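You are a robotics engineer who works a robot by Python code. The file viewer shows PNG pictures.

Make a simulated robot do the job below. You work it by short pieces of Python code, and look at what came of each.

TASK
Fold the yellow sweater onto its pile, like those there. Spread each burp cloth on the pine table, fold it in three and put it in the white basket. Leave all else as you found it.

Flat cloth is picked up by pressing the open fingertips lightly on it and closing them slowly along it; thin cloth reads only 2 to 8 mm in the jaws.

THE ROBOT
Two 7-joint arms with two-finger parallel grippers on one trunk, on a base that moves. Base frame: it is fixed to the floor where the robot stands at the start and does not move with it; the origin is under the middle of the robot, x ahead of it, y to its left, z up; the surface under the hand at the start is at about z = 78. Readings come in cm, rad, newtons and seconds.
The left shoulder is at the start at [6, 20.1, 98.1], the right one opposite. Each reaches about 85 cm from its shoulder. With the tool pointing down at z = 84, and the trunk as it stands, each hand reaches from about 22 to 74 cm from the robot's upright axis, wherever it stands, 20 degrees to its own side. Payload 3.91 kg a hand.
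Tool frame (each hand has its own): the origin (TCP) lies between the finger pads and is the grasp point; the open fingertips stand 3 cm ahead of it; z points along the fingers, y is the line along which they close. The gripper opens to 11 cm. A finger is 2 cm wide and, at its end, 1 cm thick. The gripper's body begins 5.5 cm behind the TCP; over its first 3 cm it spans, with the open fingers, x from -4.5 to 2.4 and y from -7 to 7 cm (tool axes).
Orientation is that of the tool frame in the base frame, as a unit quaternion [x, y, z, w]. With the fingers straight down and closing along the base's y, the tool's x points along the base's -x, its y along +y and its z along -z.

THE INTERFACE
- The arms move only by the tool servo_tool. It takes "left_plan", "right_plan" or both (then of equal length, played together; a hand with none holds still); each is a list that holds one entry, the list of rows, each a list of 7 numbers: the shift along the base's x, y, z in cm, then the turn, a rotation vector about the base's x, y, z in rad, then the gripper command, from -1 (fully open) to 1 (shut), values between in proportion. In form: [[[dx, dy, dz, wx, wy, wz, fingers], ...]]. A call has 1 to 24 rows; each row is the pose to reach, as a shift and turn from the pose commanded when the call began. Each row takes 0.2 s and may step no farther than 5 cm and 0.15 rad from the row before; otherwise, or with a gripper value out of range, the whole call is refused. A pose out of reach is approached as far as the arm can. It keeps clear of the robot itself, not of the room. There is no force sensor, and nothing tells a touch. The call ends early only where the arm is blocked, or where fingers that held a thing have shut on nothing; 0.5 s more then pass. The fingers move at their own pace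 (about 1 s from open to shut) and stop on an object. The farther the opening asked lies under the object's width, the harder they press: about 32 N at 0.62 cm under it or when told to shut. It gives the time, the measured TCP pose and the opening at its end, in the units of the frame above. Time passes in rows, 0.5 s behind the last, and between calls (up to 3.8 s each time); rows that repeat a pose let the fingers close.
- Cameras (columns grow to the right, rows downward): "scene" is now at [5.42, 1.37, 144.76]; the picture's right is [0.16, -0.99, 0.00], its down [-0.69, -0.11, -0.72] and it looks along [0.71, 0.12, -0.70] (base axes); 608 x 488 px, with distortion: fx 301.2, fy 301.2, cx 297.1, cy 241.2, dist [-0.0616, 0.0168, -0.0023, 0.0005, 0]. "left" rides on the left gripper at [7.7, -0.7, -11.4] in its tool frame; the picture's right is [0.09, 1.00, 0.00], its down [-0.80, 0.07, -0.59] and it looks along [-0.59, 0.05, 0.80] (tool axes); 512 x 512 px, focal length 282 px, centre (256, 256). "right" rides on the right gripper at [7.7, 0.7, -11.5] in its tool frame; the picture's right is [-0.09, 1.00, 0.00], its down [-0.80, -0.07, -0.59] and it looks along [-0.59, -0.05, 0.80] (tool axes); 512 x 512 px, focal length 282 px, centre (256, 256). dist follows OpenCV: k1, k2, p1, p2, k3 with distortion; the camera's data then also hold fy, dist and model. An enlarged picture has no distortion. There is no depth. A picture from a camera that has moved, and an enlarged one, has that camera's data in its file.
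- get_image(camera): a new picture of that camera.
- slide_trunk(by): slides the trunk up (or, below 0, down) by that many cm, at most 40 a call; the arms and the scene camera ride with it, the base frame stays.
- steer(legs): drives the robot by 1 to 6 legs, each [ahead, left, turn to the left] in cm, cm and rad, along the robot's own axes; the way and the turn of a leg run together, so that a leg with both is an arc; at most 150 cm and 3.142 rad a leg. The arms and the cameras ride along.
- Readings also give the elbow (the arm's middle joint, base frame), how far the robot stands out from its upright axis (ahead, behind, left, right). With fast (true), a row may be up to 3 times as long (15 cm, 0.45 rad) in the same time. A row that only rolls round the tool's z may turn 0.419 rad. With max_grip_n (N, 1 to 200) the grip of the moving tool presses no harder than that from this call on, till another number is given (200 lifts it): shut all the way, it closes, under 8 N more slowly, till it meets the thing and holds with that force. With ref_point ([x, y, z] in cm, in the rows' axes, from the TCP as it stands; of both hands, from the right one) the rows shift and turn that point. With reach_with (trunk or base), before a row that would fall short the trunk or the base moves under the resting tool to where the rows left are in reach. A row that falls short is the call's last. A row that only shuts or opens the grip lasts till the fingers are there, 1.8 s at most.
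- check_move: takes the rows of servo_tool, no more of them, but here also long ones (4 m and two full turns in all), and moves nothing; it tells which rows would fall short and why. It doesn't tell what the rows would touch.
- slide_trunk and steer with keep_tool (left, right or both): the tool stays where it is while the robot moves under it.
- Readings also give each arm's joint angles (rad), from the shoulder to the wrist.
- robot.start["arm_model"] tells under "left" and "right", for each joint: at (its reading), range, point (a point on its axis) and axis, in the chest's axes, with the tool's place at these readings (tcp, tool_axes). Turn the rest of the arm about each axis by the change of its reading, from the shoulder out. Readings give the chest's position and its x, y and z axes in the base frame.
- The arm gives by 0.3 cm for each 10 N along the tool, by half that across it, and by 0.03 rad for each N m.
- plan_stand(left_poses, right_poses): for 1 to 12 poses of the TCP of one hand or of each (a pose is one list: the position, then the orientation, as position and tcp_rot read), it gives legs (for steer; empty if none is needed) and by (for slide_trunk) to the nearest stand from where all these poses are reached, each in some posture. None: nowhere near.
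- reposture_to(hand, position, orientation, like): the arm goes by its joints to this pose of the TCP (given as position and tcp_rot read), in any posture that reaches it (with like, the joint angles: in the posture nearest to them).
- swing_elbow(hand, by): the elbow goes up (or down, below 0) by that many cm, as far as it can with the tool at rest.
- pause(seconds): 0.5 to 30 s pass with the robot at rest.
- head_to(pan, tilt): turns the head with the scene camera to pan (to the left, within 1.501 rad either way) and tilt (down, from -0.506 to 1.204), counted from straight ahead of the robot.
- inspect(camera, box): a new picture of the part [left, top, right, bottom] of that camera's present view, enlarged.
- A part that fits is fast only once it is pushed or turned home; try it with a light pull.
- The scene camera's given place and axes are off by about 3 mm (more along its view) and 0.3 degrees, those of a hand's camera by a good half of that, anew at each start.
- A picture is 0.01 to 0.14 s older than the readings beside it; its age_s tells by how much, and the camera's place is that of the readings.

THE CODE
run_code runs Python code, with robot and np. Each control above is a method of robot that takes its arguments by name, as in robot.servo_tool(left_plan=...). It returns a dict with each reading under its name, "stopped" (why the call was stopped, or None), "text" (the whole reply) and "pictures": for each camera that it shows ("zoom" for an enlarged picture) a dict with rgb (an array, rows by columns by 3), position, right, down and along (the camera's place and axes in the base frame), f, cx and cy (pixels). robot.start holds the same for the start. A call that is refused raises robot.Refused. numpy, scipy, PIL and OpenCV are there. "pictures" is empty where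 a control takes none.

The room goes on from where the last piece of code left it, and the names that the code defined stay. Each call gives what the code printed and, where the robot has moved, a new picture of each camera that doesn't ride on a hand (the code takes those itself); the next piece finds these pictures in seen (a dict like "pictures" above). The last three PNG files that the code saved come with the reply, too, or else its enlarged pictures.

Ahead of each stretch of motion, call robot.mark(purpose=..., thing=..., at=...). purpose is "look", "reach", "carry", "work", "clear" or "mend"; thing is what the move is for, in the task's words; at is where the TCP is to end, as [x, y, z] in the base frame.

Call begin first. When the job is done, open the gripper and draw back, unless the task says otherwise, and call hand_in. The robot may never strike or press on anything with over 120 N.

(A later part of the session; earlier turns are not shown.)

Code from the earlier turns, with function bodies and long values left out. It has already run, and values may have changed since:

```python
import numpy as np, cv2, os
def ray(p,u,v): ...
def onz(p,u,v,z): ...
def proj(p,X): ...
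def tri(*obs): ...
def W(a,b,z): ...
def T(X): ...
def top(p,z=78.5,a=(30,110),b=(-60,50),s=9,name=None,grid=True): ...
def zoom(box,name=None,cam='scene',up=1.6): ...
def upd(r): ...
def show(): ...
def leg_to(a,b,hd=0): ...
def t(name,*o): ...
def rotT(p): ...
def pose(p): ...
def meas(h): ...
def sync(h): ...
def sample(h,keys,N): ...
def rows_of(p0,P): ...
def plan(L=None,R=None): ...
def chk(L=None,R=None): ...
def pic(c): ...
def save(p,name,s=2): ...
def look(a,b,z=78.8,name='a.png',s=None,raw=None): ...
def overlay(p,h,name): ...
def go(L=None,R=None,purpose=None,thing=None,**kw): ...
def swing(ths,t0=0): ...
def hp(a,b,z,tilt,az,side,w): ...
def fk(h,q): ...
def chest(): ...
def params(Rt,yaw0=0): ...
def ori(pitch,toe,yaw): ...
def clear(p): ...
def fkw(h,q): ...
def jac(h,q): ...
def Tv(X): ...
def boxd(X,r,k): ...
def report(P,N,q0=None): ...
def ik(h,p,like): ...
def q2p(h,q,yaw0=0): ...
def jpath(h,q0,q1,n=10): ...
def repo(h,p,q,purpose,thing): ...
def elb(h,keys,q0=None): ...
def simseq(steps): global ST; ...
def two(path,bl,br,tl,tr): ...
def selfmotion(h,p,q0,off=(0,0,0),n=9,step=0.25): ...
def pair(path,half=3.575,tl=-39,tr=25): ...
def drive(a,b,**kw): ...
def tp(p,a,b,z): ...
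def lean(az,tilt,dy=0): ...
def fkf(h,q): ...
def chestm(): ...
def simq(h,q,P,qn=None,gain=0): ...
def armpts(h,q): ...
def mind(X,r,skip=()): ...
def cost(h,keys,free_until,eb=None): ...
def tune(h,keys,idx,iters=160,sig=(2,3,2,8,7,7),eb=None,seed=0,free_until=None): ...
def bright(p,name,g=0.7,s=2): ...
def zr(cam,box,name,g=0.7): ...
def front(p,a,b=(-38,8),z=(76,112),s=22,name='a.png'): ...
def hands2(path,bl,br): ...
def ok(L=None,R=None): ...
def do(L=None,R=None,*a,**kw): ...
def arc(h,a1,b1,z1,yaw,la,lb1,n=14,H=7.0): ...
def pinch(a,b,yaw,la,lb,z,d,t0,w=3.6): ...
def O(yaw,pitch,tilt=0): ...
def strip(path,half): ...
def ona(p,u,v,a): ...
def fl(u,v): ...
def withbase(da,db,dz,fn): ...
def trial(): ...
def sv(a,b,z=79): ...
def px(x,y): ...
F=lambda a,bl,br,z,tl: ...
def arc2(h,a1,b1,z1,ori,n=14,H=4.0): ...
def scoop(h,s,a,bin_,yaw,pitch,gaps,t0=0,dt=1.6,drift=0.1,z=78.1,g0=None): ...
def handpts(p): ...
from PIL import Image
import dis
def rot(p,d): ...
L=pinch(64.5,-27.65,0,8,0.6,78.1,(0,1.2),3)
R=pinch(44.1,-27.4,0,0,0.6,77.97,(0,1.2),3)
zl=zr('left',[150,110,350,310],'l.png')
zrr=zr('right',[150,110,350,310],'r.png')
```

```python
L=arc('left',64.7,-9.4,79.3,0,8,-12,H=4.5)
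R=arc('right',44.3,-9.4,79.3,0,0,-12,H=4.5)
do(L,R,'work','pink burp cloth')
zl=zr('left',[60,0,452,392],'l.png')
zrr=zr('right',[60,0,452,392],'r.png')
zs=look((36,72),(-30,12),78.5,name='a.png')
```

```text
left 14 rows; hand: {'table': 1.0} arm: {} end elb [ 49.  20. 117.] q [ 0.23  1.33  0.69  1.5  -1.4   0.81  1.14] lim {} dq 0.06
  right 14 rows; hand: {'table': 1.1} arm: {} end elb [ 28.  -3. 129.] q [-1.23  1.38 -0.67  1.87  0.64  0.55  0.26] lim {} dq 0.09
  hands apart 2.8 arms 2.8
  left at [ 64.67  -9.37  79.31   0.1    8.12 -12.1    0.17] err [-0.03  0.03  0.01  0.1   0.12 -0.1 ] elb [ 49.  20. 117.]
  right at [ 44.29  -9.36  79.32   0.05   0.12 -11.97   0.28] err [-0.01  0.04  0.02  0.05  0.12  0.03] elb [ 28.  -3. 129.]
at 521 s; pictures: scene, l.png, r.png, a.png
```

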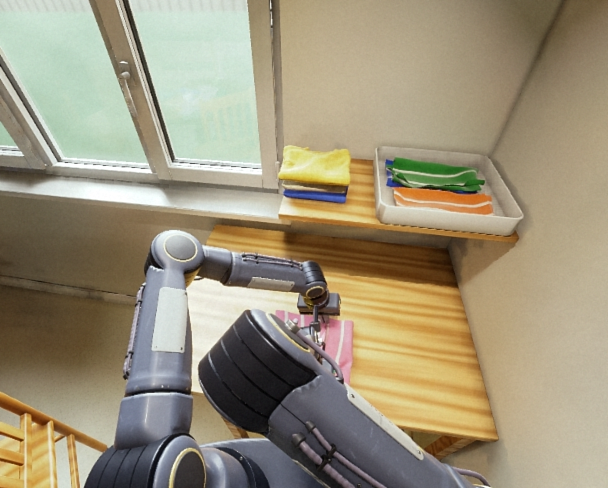

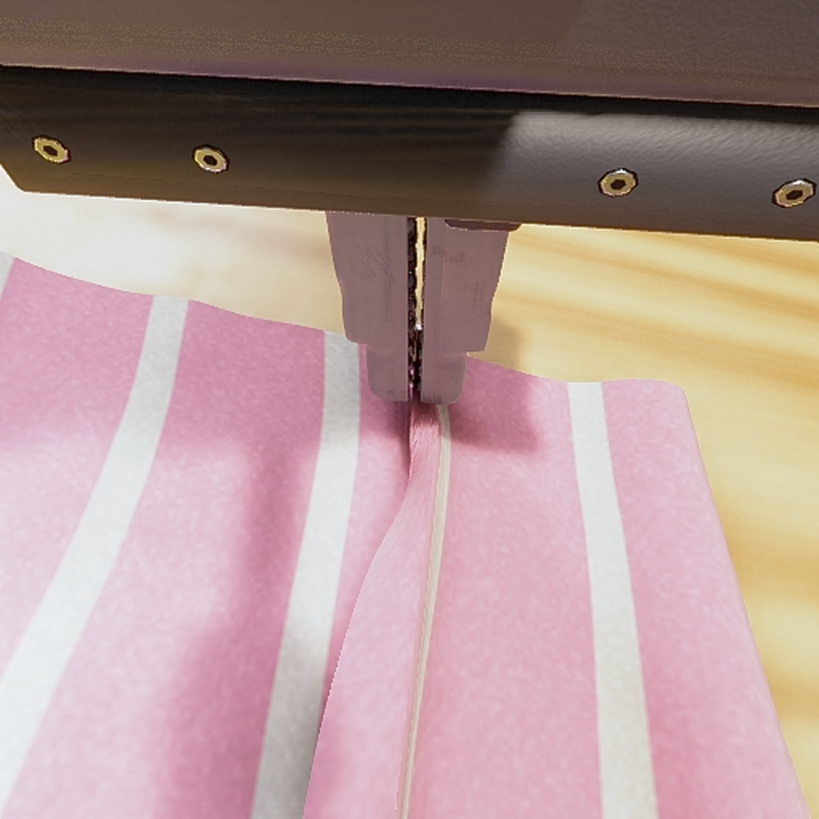

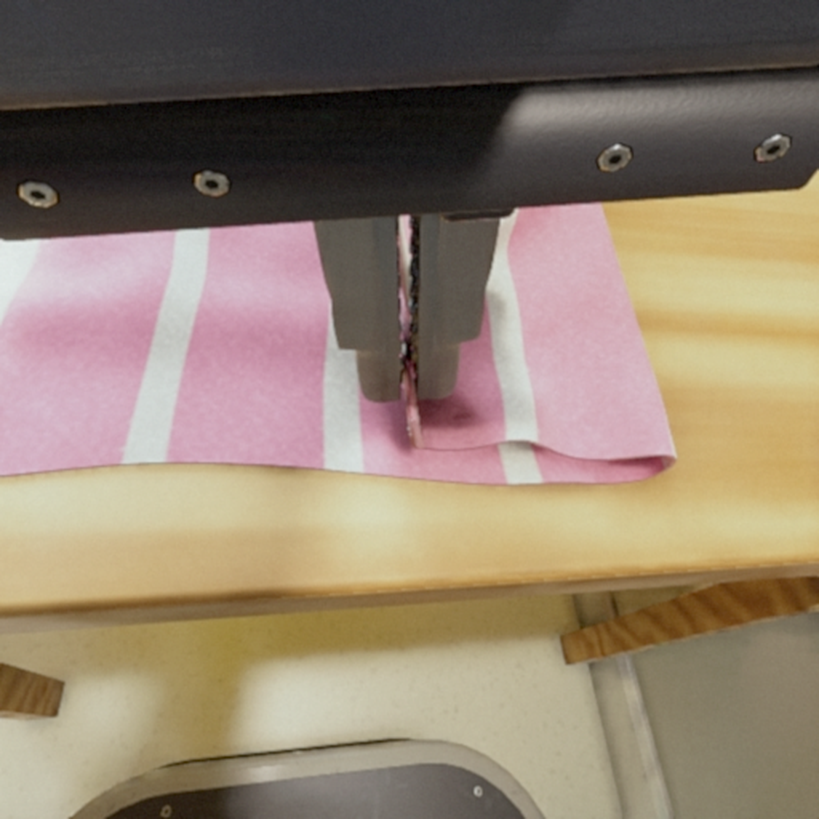

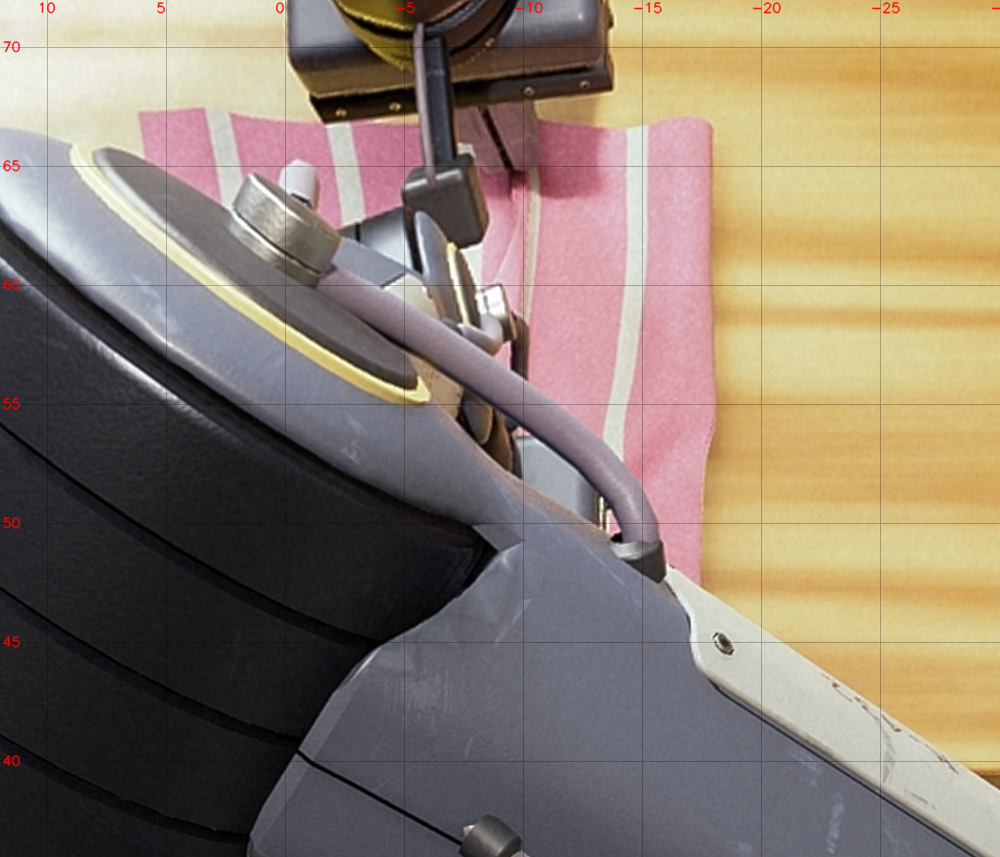

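```python
print('L fold',[T(onz(zl,*fl(u,v),78.6)).round(2) for u,v in [(685,392),(730,560),(795,810)]])
print('L stripe6',[T(onz(zl,*fl(u,v),78.8)).round(2) for u,v in [(587,385),(630,800)]], 'stripe7',[T(onz(zl,*fl(u,v),79.0)).round(2) for u,v in [(444,420),(405,800)]])
print('R fold',[T(onz(zrr,*fl(u,v),78.6)).round(2) for u,v in [(676,458),(640,320),(604,205)]])
print('R stripe6',[T(onz(zrr,*fl(u,v),79.0)).round(2) for u,v in [(522,441),(505,260)]],'under',[T(onz(zrr,*fl(u,v),78.25)).round(2) for u,v in [(522,483),(343,470),(145,463)]])
```

```text
L fold [array([ 66.62, -18.49,  78.6 ]), array([ 61.41, -18.32,  78.6 ]), array([ 56.55, -18.11,  78.6 ])]
L stripe6 [array([ 65.96, -14.96,  78.8 ]), array([ 56.38, -14.42,  78.8 ])] stripe7 [array([ 63.69, -10.47,  79.  ]), array([ 56.  , -10.02,  79.  ])]
R fold [array([ 41.98, -17.24,  78.6 ]), array([ 46.78, -17.8 ,  78.6 ]), array([ 52.24, -18.16,  78.6 ])]
R stripe6 [array([ 42.34, -12.38,  79.  ]), array([ 48.7 , -13.13,  79.  ])] under [array([ 41.46, -12.47,  78.25]), array([41.88, -7.61, 78.25]), array([42.11, -2.81, 78.25])]
at 521 s; pictures: none, as the robot has not moved
```

```python
L=[(3,[64.8,-7.8,79.25,0,8,-12,0]),(6,[64.8,-7.6,79.2,0,8,-10,2.3]),(11,[64.8,-3.6,79.15,0,8,-5,2.3]),(13,[64.8,-2,81,0,8,-3,3]),(17,[64.9,4.8,82.3,0,7,-0.6,3.6])]
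R=[(3,[44.1,-10.0,79.25,0,0,-12,0]),(6,[44.1,-9.8,79.2,0,0,-10,2.3]),(11,[44.1,-5.2,79.15,0,0,-5,2.3]),(13,[44.1,-3.4,81,0,0,-3,3]),(17,[44.2,4.6,82.3,0,0,-0.6,3.6])]
do(L,R,'work','pink burp cloth')
zl=zr('left',[0,0,512,512],'l.png')
zrr=zr('right',[0,0,512,512],'r.png')
zs=look((36,72),(-30,12),78.5,name='a.png')
```

```text
left 17 rows; hand: {'table': 0.7} arm: {} end elb [ 46.  26. 122.] q [ 0.39  1.13  0.66  1.59 -1.36  0.94  0.97] lim {} dq 0.04
  right 17 rows; hand: {'table': 0.8} arm: {} end elb [ 26.  -2. 130.] q [-1.31  1.37 -0.63  1.63  0.73  0.69  0.38] lim {} dq 0.06
  hands apart 2.6 arms 2.6
  left at [64.92  4.72 82.26 -0.02  6.97 -0.67  3.67] err [ 0.02 -0.08 -0.04 -0.02 -0.03 -0.07] elb [ 46.  26. 122.]
  right at [44.16  4.59 82.36 -0.05  0.24 -0.73  3.6 ] err [-0.04 -0.01  0.06 -0.05  0.24 -0.13] elb [ 25.  -2. 130.]
at 525 s; pictures: scene, l.png, r.png, a.png
```

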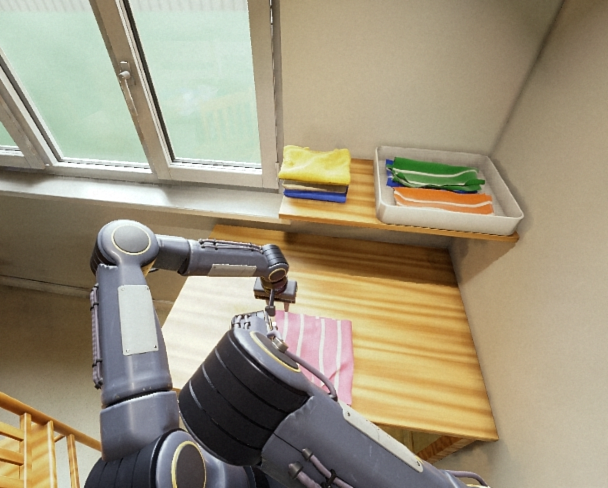

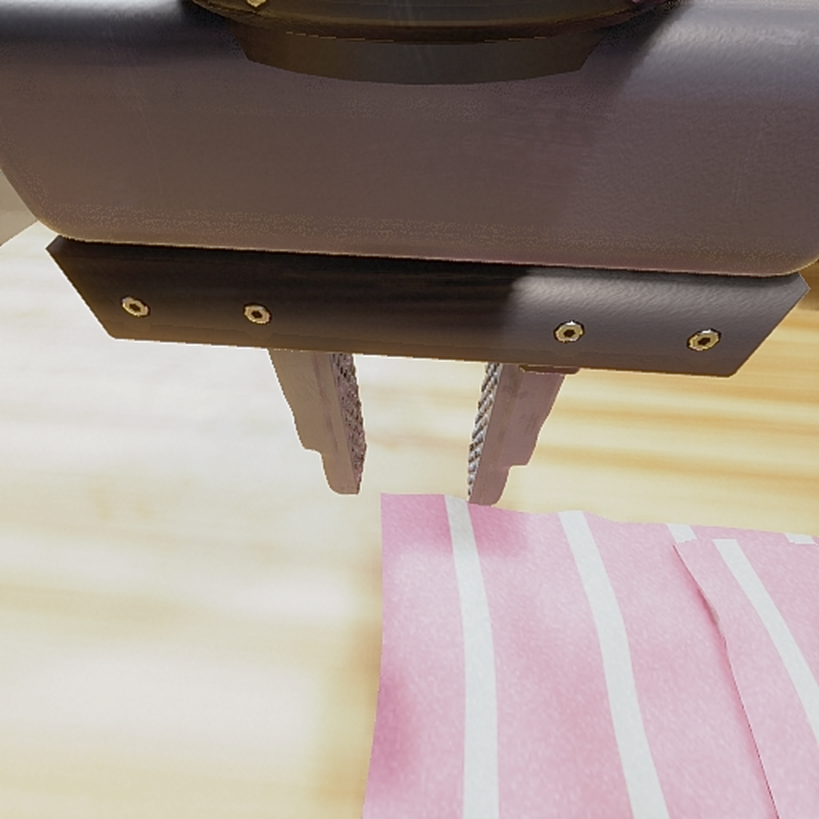

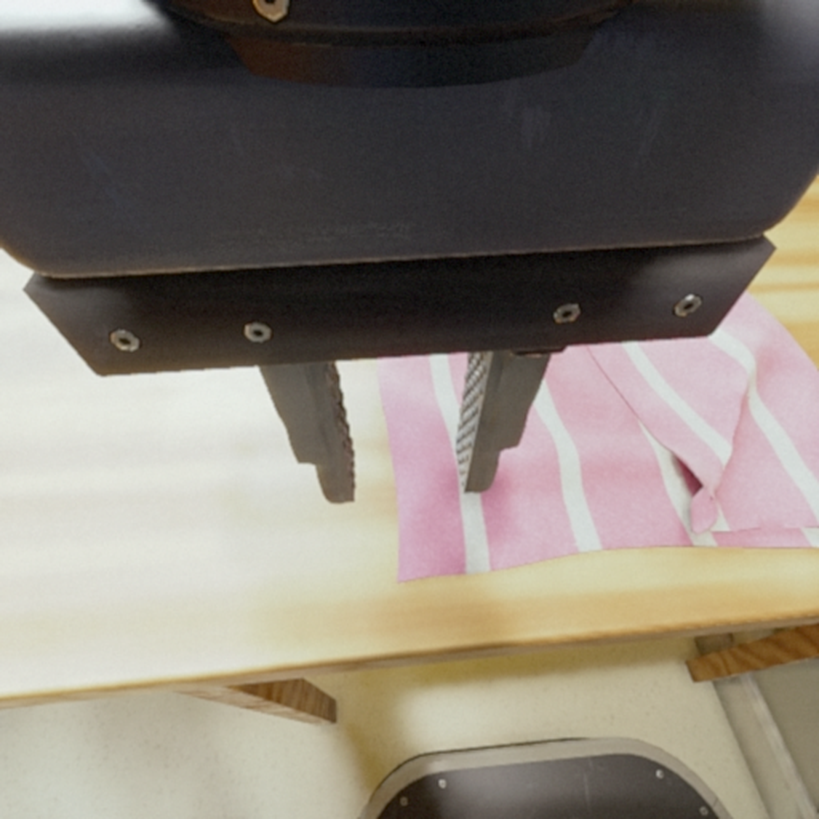

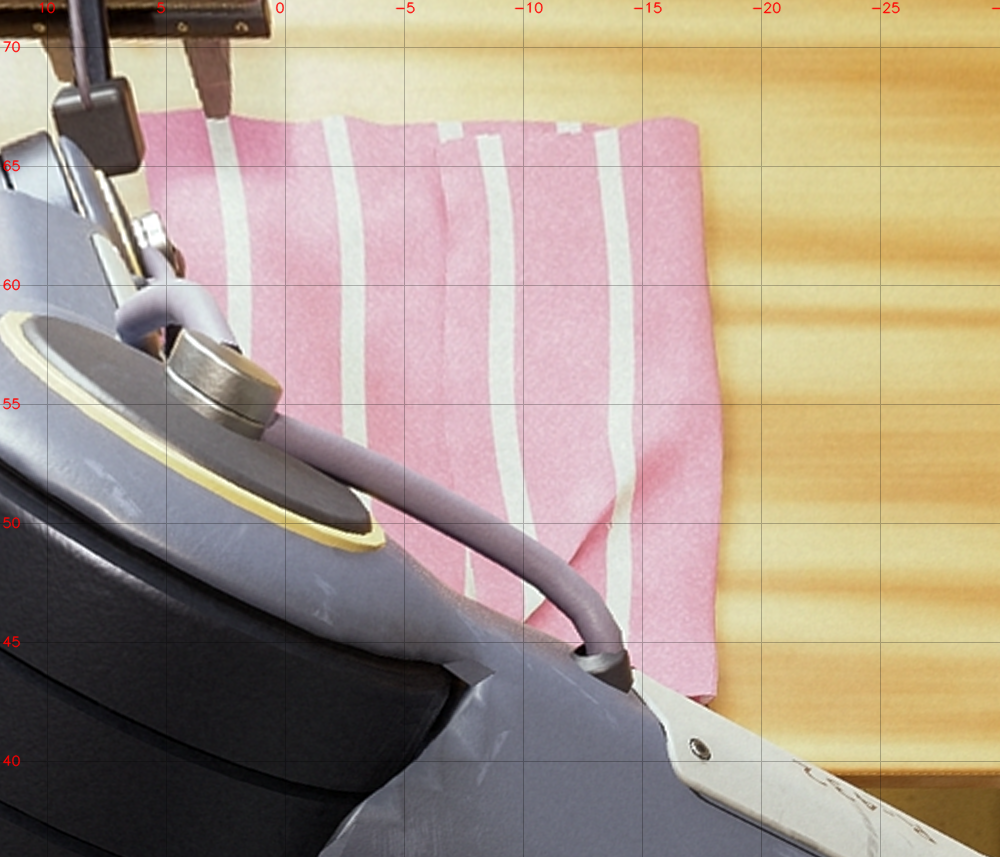

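```python
zz=zr('right',[0,140,130,270],'r.png')
zz2=zr('left',[0,0,190,190],'l.png')
pr=pic('right')
top(pr,78.5,(39,55),(-20,8),30,'a.png');
```

```text
at 525 s; pictures: r.png, l.png, a.png
```

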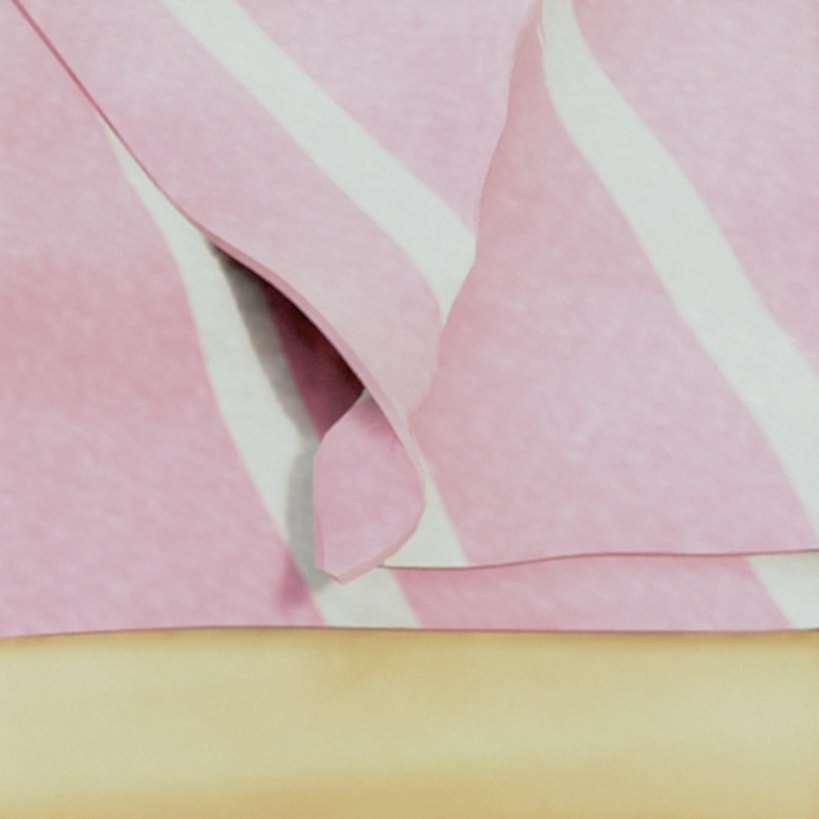

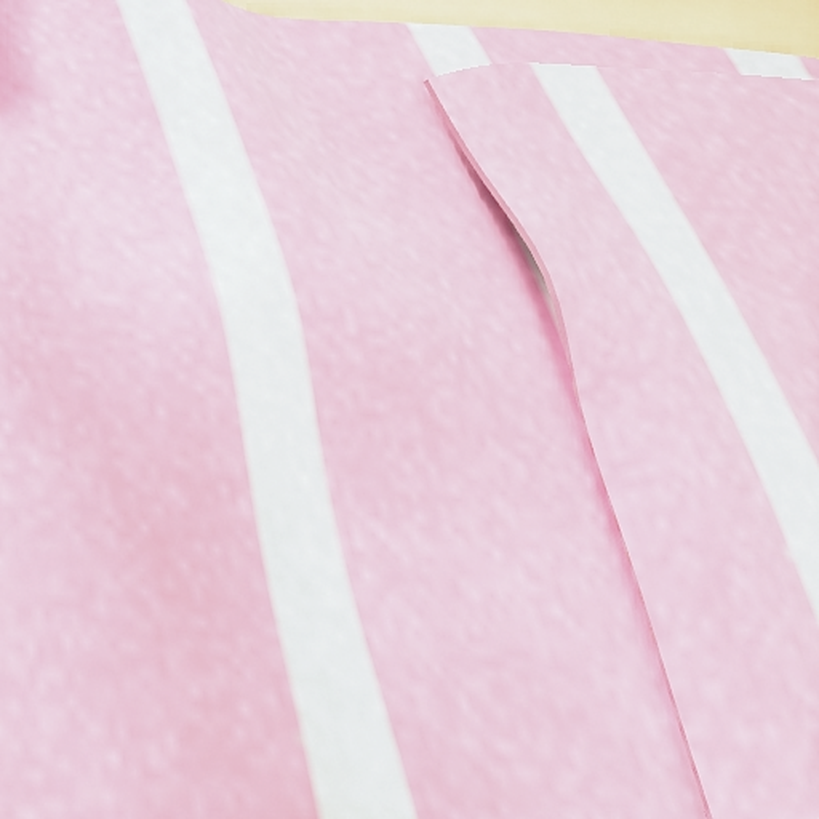

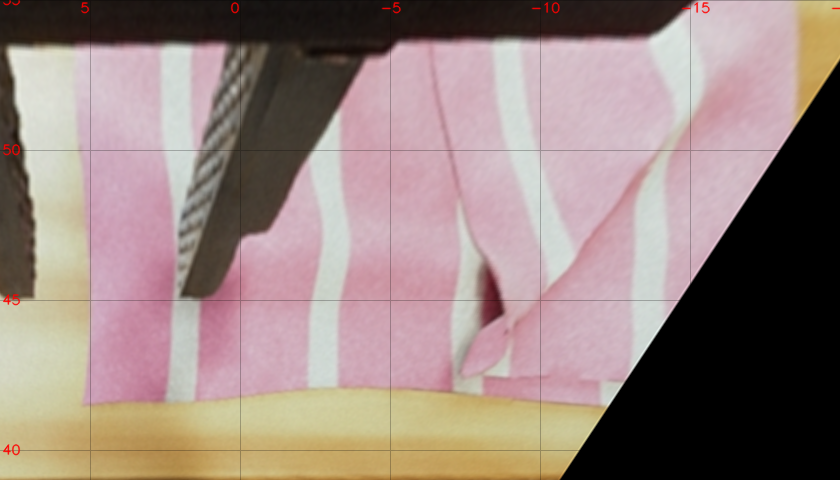

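```python
R=[(6,[46.8,-9.0,81.2,0,0,0,0.0]),(9,[47.3,-9.5,78.22,0,0,0,0.0]),(14,[47.6,-7.1,78.22,0,0,0,0.0]),(16,[47,-6.3,80.6,0,0,0,0.8]),(19,[44.6,-0.5,82.3,0,0,-0.6,3.0])]
do(None,R,'mend','pink burp cloth')
zz=zr('right',[0,100,260,360],'r.png')
pr=pic('right')
top(pr,78.5,(39,55),(-20,8),30,'a.png');
```

```text
right 19 rows; hand: {'table': 0.2} arm: {} end elb [ 27.  -4. 132.] q [-1.25  1.3  -0.63  1.78  0.75  0.6   0.23] lim {} dq 0.08
  hands apart 2.5 arms 2.5
  right at [44.6  -0.52 82.33 -0.05  0.24 -0.73  3.04] err [ 0.   -0.02  0.03 -0.05  0.24 -0.13] elb [ 27.  -4. 132.]
at 529 s; pictures: scene, r.png, a.png
```

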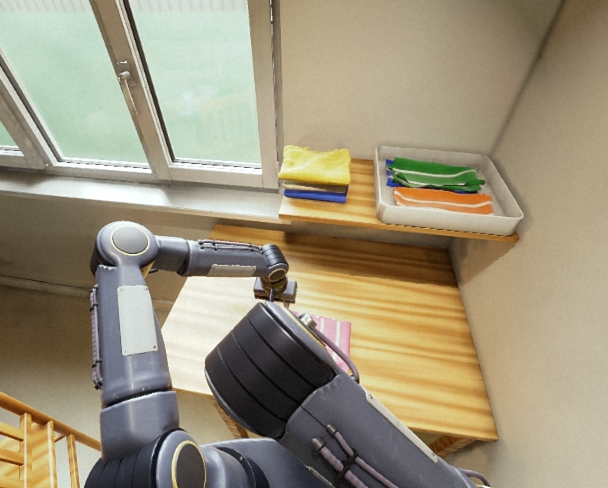

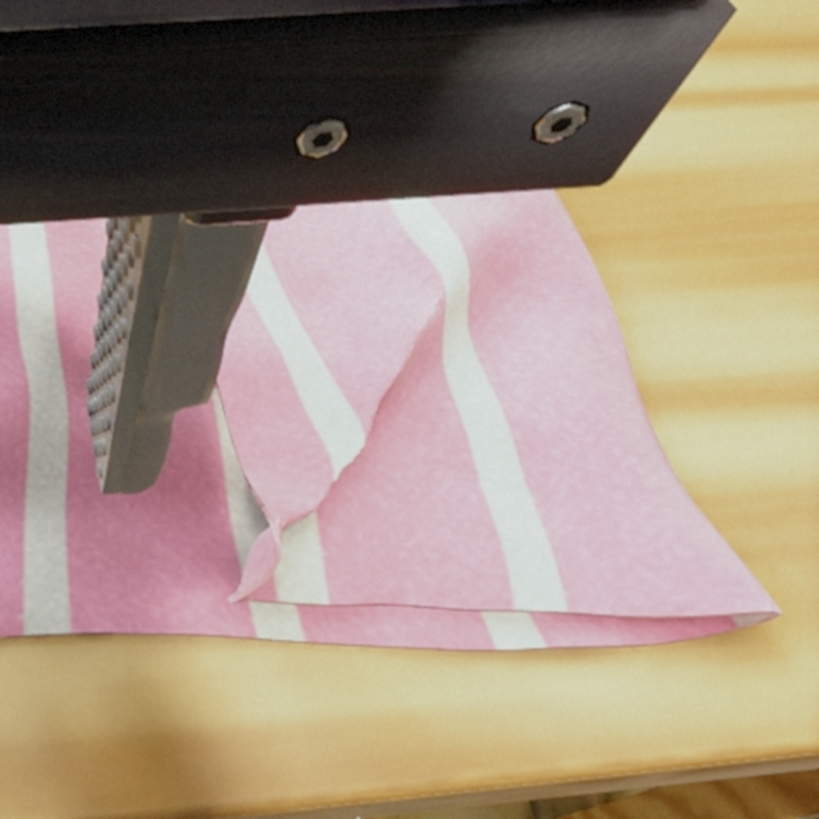

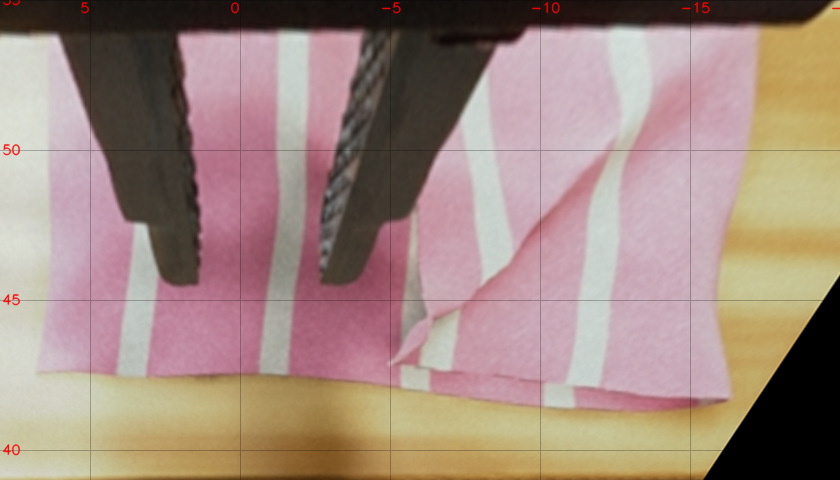

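```python
zz=zr('right',[125,150,215,240],'r.png',g=1.3)
zz2=zr('left',[0,0,512,512],'l.png')
```

```text
at 529 s; pictures: r.png, l.png
```

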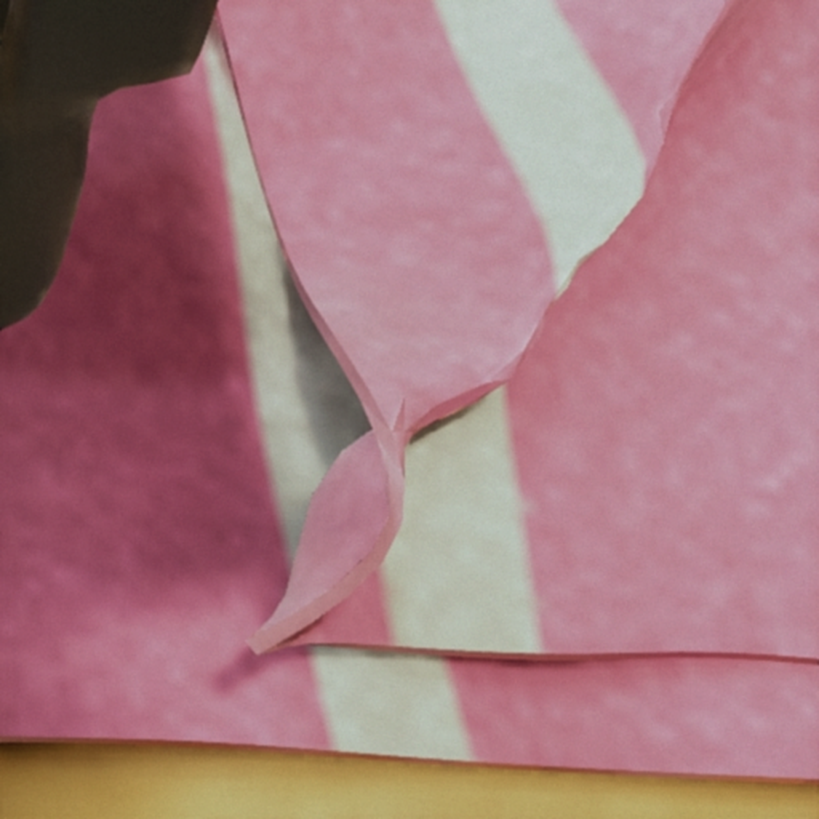

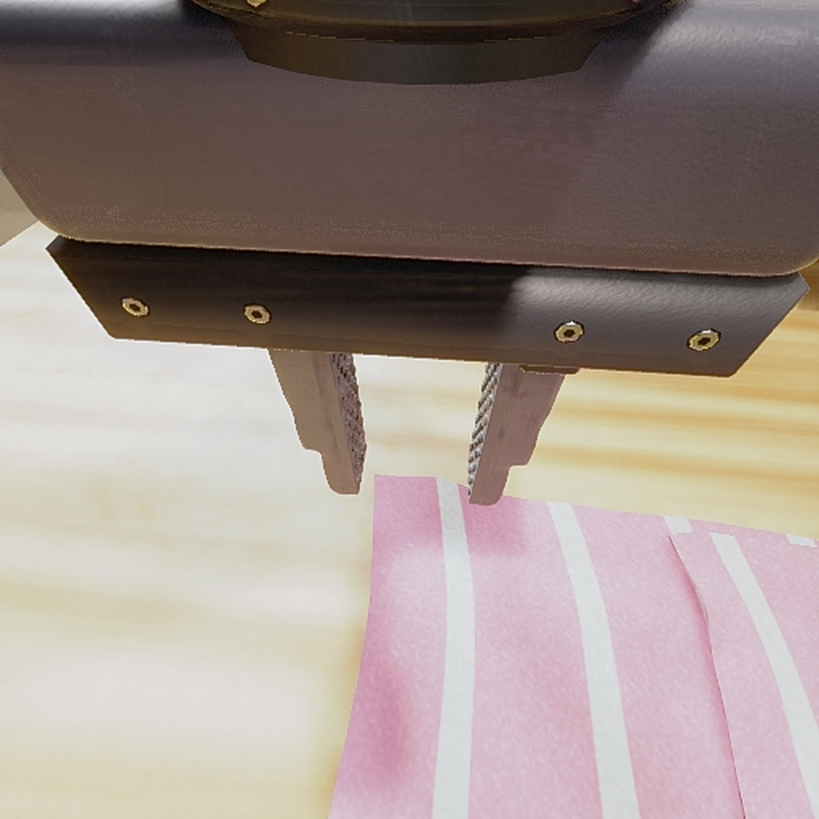

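```python
pl=pic('left'); pr=pic('right')
A=top(pl,78.3,(54,72),(-20,10),30); B=top(pr,78.3,(39,56),(-20,10),30)
Image.fromarray(np.vstack([np.asarray(A),np.asarray(B)])).save('a.png')
print('L',[T(onz(zz2,*fl(u,v),78.25)).round(2) for u,v in [(374,476),(371,540),(368,600),(332,810),(668,536),(706,610),(745,810)]])
```

```text
L [array([67.64,  6.51, 78.25]), array([64.45,  6.19, 78.25]), array([62.02,  5.95, 78.25]), array([56.05,  6.1 , 78.25]), array([65.88, -6.32, 78.25]), array([62.87, -6.82, 78.25]), array([57.11, -5.88, 78.25])]
at 529 s; pictures: a.png
```

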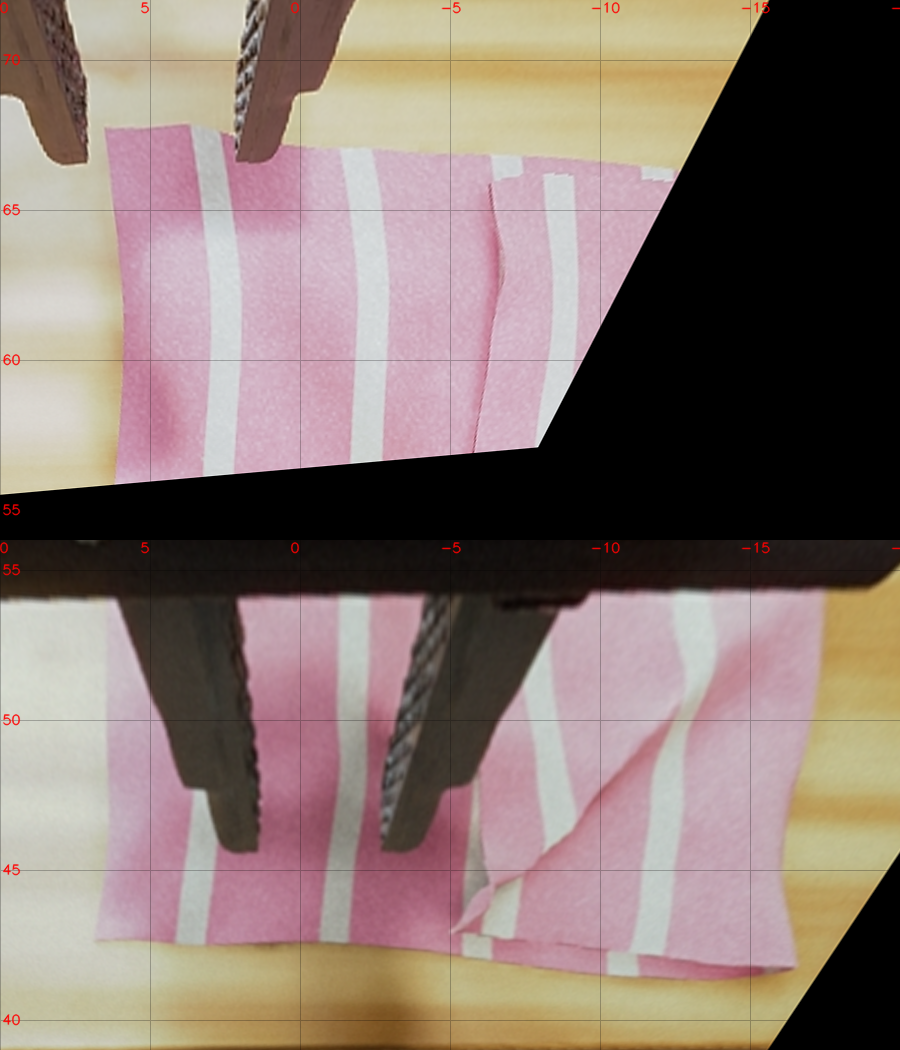

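```python
L=pinch(65.6,5.35,0,7,-0.6,78.1,(0,-1.1),4)
R=pinch(44.6,5.55,0,0,-0.6,77.97,(0,-1.1),4)
L.append((17,[65.5,4.0,80.5,0,7,0,0])); R.append((17,[44.5,4.2,80.5,0,0,0,0]))
do(L,R,'work','pink burp cloth')
zl=zr('left',[150,110,350,310],'l.png')
zrr=zr('right',[150,110,350,310],'r.png')
```

```text
left 17 rows; hand: {'table': -0.1} arm: {} end elb [ 47.  25. 120.] q [ 0.37  1.19  0.65  1.55 -1.39  0.94  0.99] lim {} dq 0.02
  right 17 rows; hand: {'table': -0.1} arm: {} end elb [ 27.  -2. 129.] q [-1.28  1.4  -0.6   1.63  0.75  0.65  0.34] lim {} dq 0.07
  hands apart 2.8 arms 2.8
  left at [65.48  3.91 80.51 -0.24  7.09  0.11  0.32] err [-0.02 -0.09  0.01 -0.24  0.09  0.11] elb [ 47.  25. 121.]
  right at [44.49  4.17 80.53 -0.05  0.32 -0.16  0.28] err [-0.01 -0.03  0.03 -0.05  0.32 -0.16] elb [ 26.  -2. 129.]
at 534 s; pictures: scene, l.png, r.png
```

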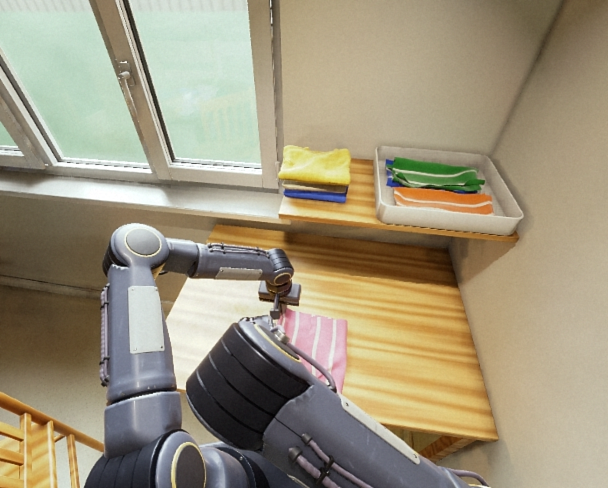

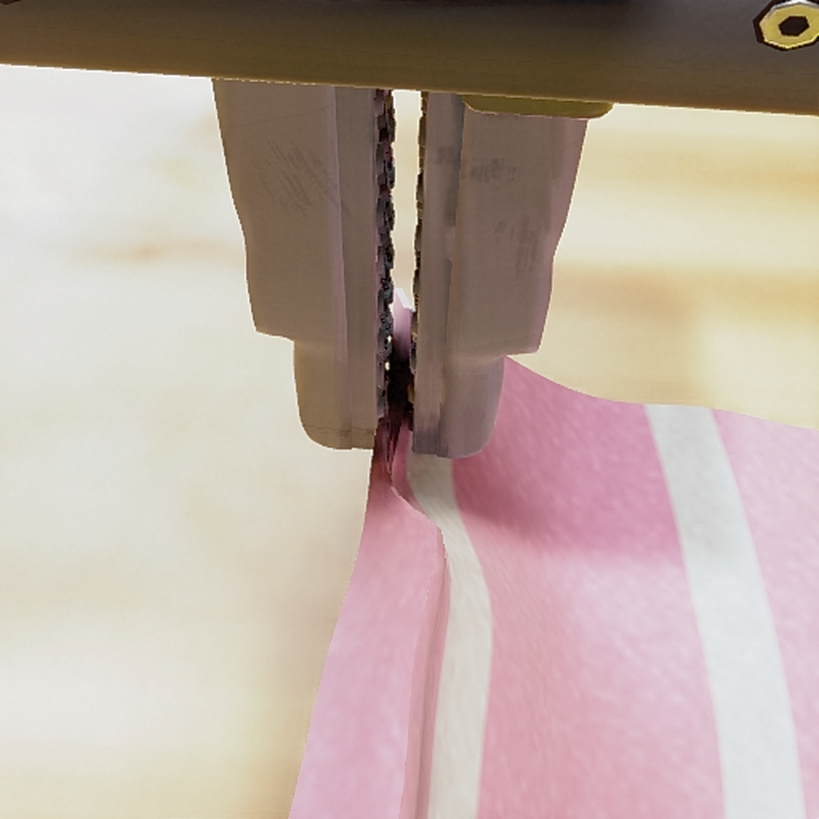

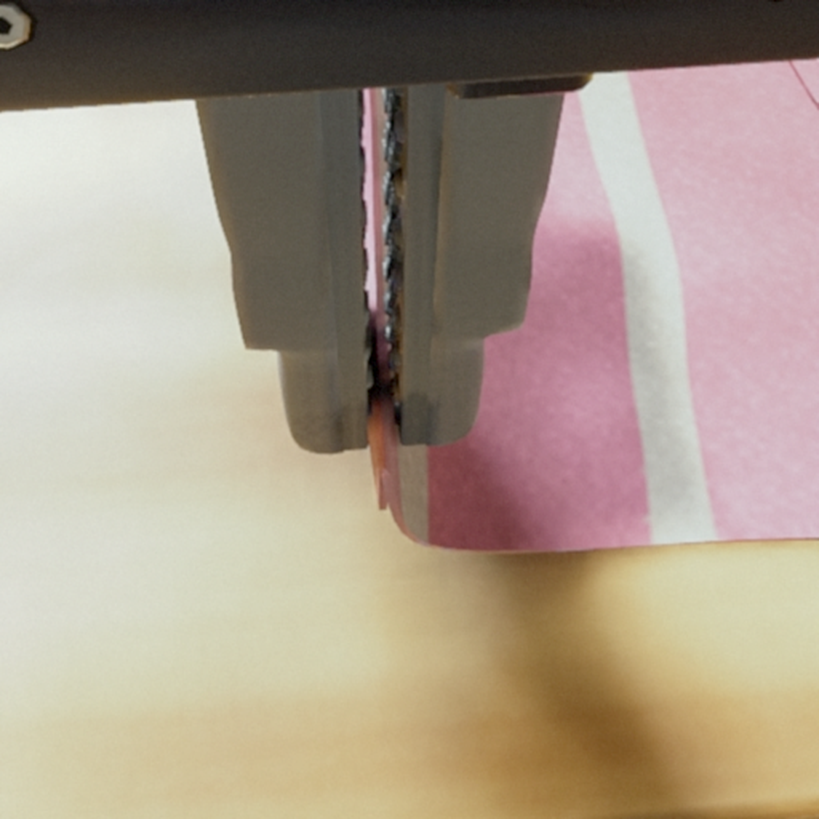

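```python
L=arc('left',64.5,-12.2,79.5,0,7,12,H=4.1)
R=arc('right',43.6,-11.0,79.5,0,0,12,H=4.1)
do(L,R,'work','pink burp cloth')
zl=zr('left',[60,0,452,392],'l.png')
zrr=zr('right',[60,0,452,392],'r.png')
zs=look((36,72),(-26,8),78.5,name='a.png')
```

```text
left 14 rows; hand: {'table': 1.2} arm: {} end elb [ 51.   8. 118.] q [-0.12  1.45  0.59  1.23 -1.38  1.21  1.24] lim {} dq 0.05
  right 14 rows; hand: {'table': 1.3} arm: {} end elb [ 43. -22. 133.] q [-0.52  1.06 -0.17  2.13  0.82  0.04 -0.39] lim {} dq 0.1
  hands apart 3.1 arms 3.1
  left at [ 64.5  -12.37  79.54  -0.03   7.11  12.08   0.32] err [-0.   -0.17  0.04 -0.03  0.11  0.08] elb [ 51.   8. 118.]
  right at [ 43.56 -10.97  79.47   0.05  -0.13  11.85   0.28] err [-0.04  0.03 -0.03  0.05 -0.13 -0.15] elb [ 42. -22. 133.]
at 538 s; pictures: scene, l.png, r.png, a.png
```

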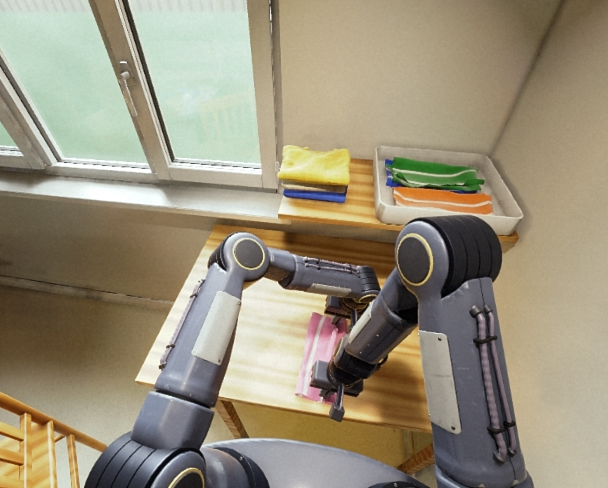

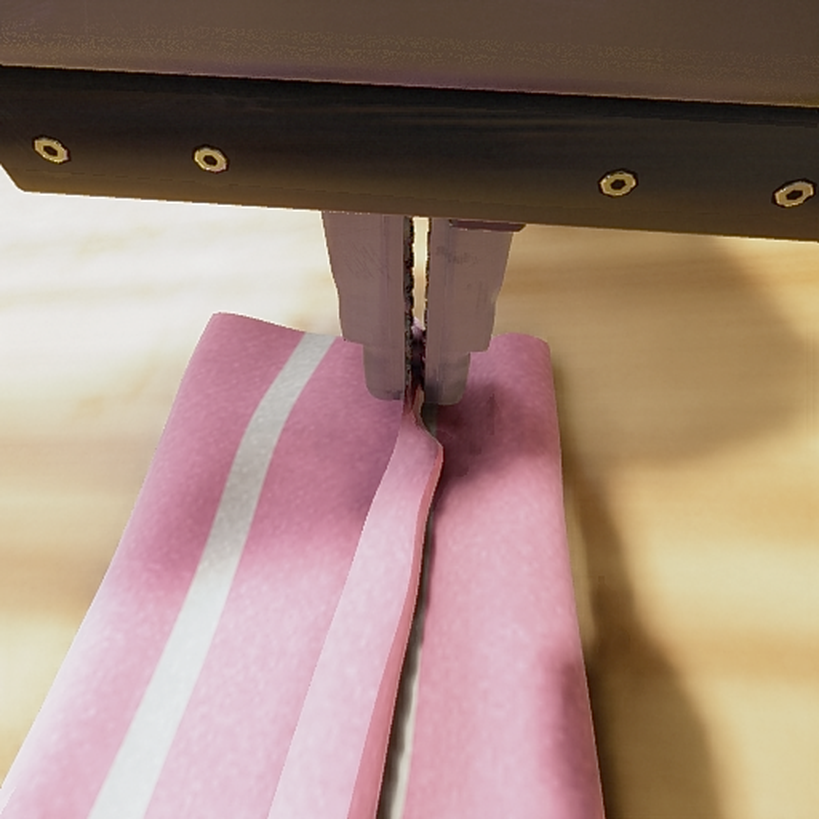

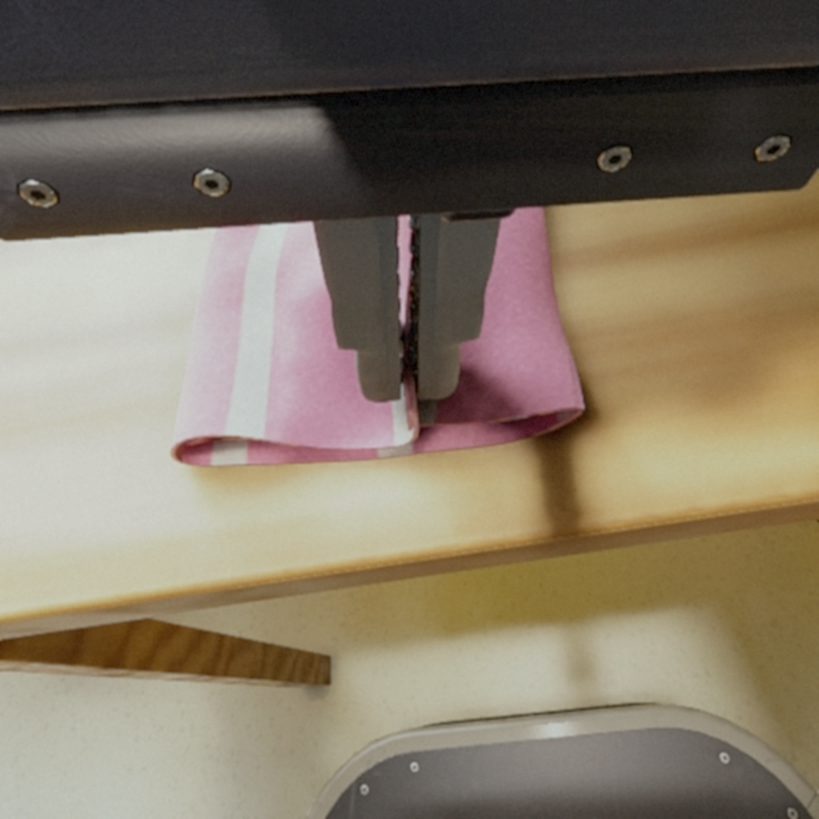

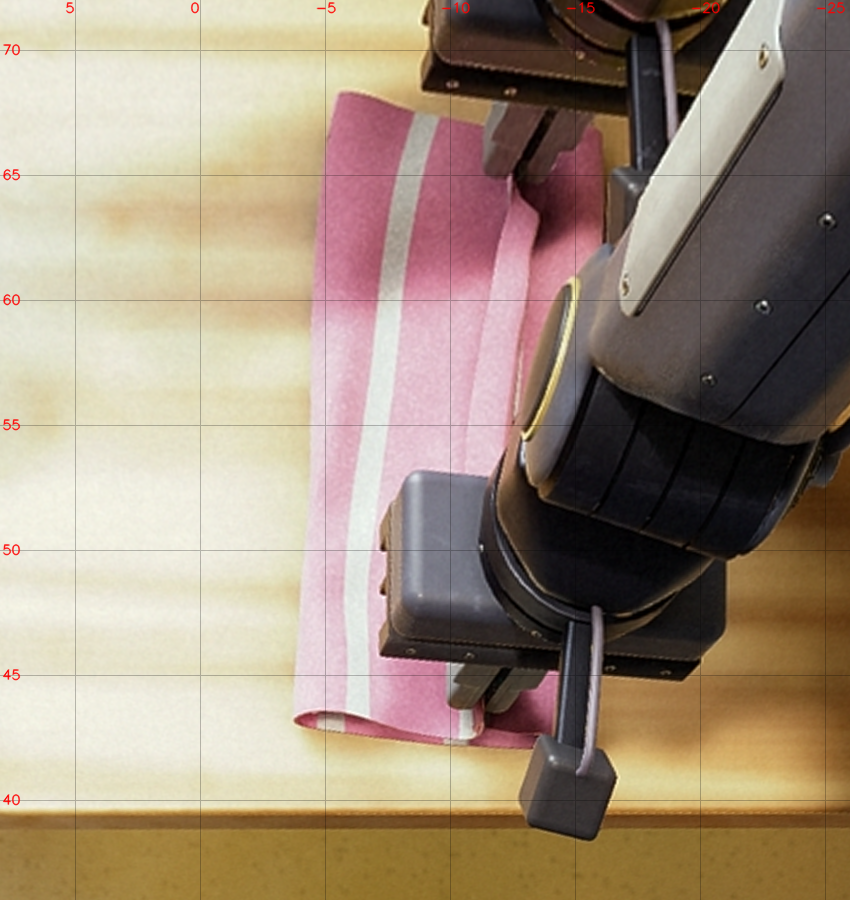

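```python
print('L foldL',[T(onz(zl,*fl(u,v),78.7)).round(2) for u,v in [(214,314),(140,500),(5,790)]])
print('L foldR',[T(onz(zl,*fl(u,v),78.5)).round(2) for u,v in [(548,342),(562,480),(602,800)]])
print('L stripe2',[T(onz(zl,*fl(u,v),79.0)).round(2) for u,v in [(320,335),(240,490),(122,800)]])
print('R foldL',[T(onz(zrr,*fl(u,v),78.7)).round(2) for u,v in [(172,452),(215,232)]],'foldR',[T(onz(zrr,*fl(u,v),78.5)).round(2) for u,v in [(584,408),(545,210)]])
print('R stripe2',[T(onz(zrr,*fl(u,v),79.1)).round(2) for u,v in [(246,437),(268,230)]])
```

```text
L foldL [array([67.9 , -4.89, 78.7 ]), array([61.24, -5.07, 78.7 ]), array([55.22, -4.79, 78.7 ])]
L foldR [array([ 66.22, -16.15,  78.5 ]), array([ 61.99, -16.22,  78.5 ]), array([ 56.14, -16.45,  78.5 ])]
L stripe2 [array([66.48, -9.21, 79.  ]), array([61.42, -8.1 , 79.  ]), array([55.31, -7.63, 79.  ])]
R foldL [array([42.64, -3.69, 78.7 ]), array([51.01, -4.07, 78.7 ])] foldR [array([ 42.01, -15.35,  78.5 ]), array([ 49.01, -15.9 ,  78.5 ])]
R stripe2 [array([42.53, -6.15, 79.1 ]), array([50.16, -6.37, 79.1 ])]
at 538 s; pictures: none, as the robot has not moved
```

```python
print(strip([(5,54,-15.5,88,-76,(15,6),(5,4))],9))
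print(O(-76,15,-5),O(-76,15,5),O(-76,6,4),O(-76,6,-4))
for x in scoop('left',1,60,0,0,3,[5.5,4.5,3.5,2.3],g0=6): print(x[0],np.round(x[1],2))
dis.dis(scoop) if False else None
L=[(2,[64.5,-11.3,79.45,0,7,12,0]),(5,[64.5,-11.5,79.45,0,7,10,2.3]),(10,[64.3,-15.5,79.45,0,7,5,2.3]),(12,[64.4,-16.5,81.5,-5,7,3,3]),(17,[65,-14,83.5,*O(-45,8,-4),5]),(23,[65.2,-10.8,82.5,*O(-92,4,-5.5),6.0])]
R=[(2,[43.7,-11.3,79.45,0,0,12,0]),(5,[43.7,-11.5,79.45,0,0,10,2.3]),(10,[43.5,-15.5,79.45,0,0,5,2.3]),(12,[43.3,-16.5,81.5,-5,0,3,3]),(17,[42.5,-13.5,83.5,*O(-45,3,3),5]),(23,[44,-9.6,82.5,*O(-92,3,5.5),6.0])]
chk(L,R)
```

```text
([(5, [np.float64(62.73266153648397), np.float64(-13.32270293960299), 88, np.float64(-75.34132670159069), np.float64(-1.1066661463225016), np.float64(-15.754403108425679)])], [(5, [np.float64(45.26733846351603), np.float64(-17.67729706039701), 88, np.float64(-76.20971606756714), np.float64(5.319683645696071), np.float64(-4.862346836785005)])])
[np.float64(-75.34132670159069), np.float64(-1.1066661463225016), np.float64(-15.754403108425679)] [np.float64(-76.65867329840931), np.float64(8.373372458065417), np.float64(-13.390764016317384)] [np.float64(-76.20971606756714), np.float64(5.319683645696071), np.float64(-4.862346836785005)] [np.float64(-75.79028393243287), np.float64(-2.414268301465877), np.float64(-6.7906376298560644)]
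1.6 [60.    1.7  78.1   0.22  3.01 -8.49  5.5 ]
3.2 [60.    2.6  78.1   0.13  3.   -5.    4.5 ]
4.800000000000001 [60.    2.2  78.1   0.16  3.01 -6.12  3.5 ]
6.4 [60.    1.52 78.1   0.26  3.01 -9.86  2.3 ]
  left 27 rows; hand: {'shelf': 1.5, 'table': 1.0} arm: {'shelf': 4.0} end elb [ 51.  16. 114.] q [ 0.14  1.46  0.9   1.17 -1.26  1.3  -0.66] lim {} dq 0.17
  right 27 rows; hand: {'table': 1.1} arm: {} end elb [ 24.  -3. 131.] q [-1.36  1.33 -0.82  2.06  1.19  0.53  1.34] lim {} dq 0.15
  hands apart 3.2 arms 3.2
every row is in reach
at 538 s; pictures: scene
```

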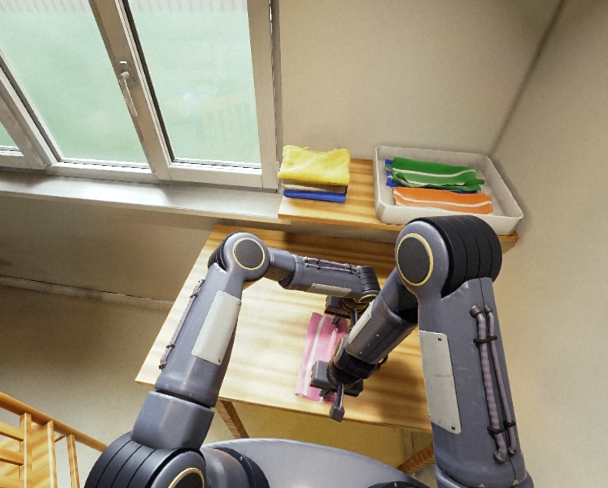

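```python
L=[(2,[64.5,-11.3,79.45,0,7,12,0]),(5,[64.5,-11.5,79.45,0,7,10,2.3]),(10,[64.3,-15.5,79.45,0,7,5,2.3]),(12,[64.3,-16.5,81.3,-5,7,3,3]),(18,[64.8,-14,82.6,*O(-45,8,-2),4.4]),(24,[64.6,-11.2,82.0,*O(-92,4,-4),5.4])]
R=[(2,[43.7,-11.3,79.45,0,0,12,0]),(5,[43.7,-11.5,79.45,0,0,10,2.3]),(10,[43.5,-15.5,79.45,0,0,5,2.3]),(12,[43.3,-16.5,81.3,-5,0,3,3]),(18,[42.5,-13.5,82.6,*O(-45,3,3),4.4]),(24,[44,-10,82.0,*O(-92,3,5),5.4])]
do(L,R,'work','pink burp cloth')
zl=zr('left',[60,0,452,392],'l.png')
zrr=zr('right',[60,0,452,392],'r.png')
zs=look((36,72),(-26,8),78.5,name='a.png')
```

```text
left 27 rows; hand: {'shelf': 2.8, 'table': 1.0} arm: {} end elb [ 51.  16. 115.] q [ 0.14  1.45  0.88  1.22 -1.28  1.25 -0.62] lim {} dq 0.17
  right 27 rows; hand: {'table': 1.1} arm: {} end elb [ 25.  -3. 131.] q [-1.34  1.33 -0.81  2.06  1.2   0.52  1.32] lim {} dq 0.16
  hands apart 3.0 arms 3.0
  left at [ 64.61 -11.21  81.93 -92.04  -4.    -3.86   5.42] err [ 0.01 -0.01 -0.07 -0.18  0.13 -0.  ] elb [ 51.  16. 115.]
  right at [ 43.99  -9.91  81.99 -92.04   4.77  -3.49   5.35] err [-0.01  0.09 -0.01  0.09 -0.12 -0.32] elb [ 25.  -3. 131.]
at 545 s; pictures: scene, l.png, r.png, a.png
```

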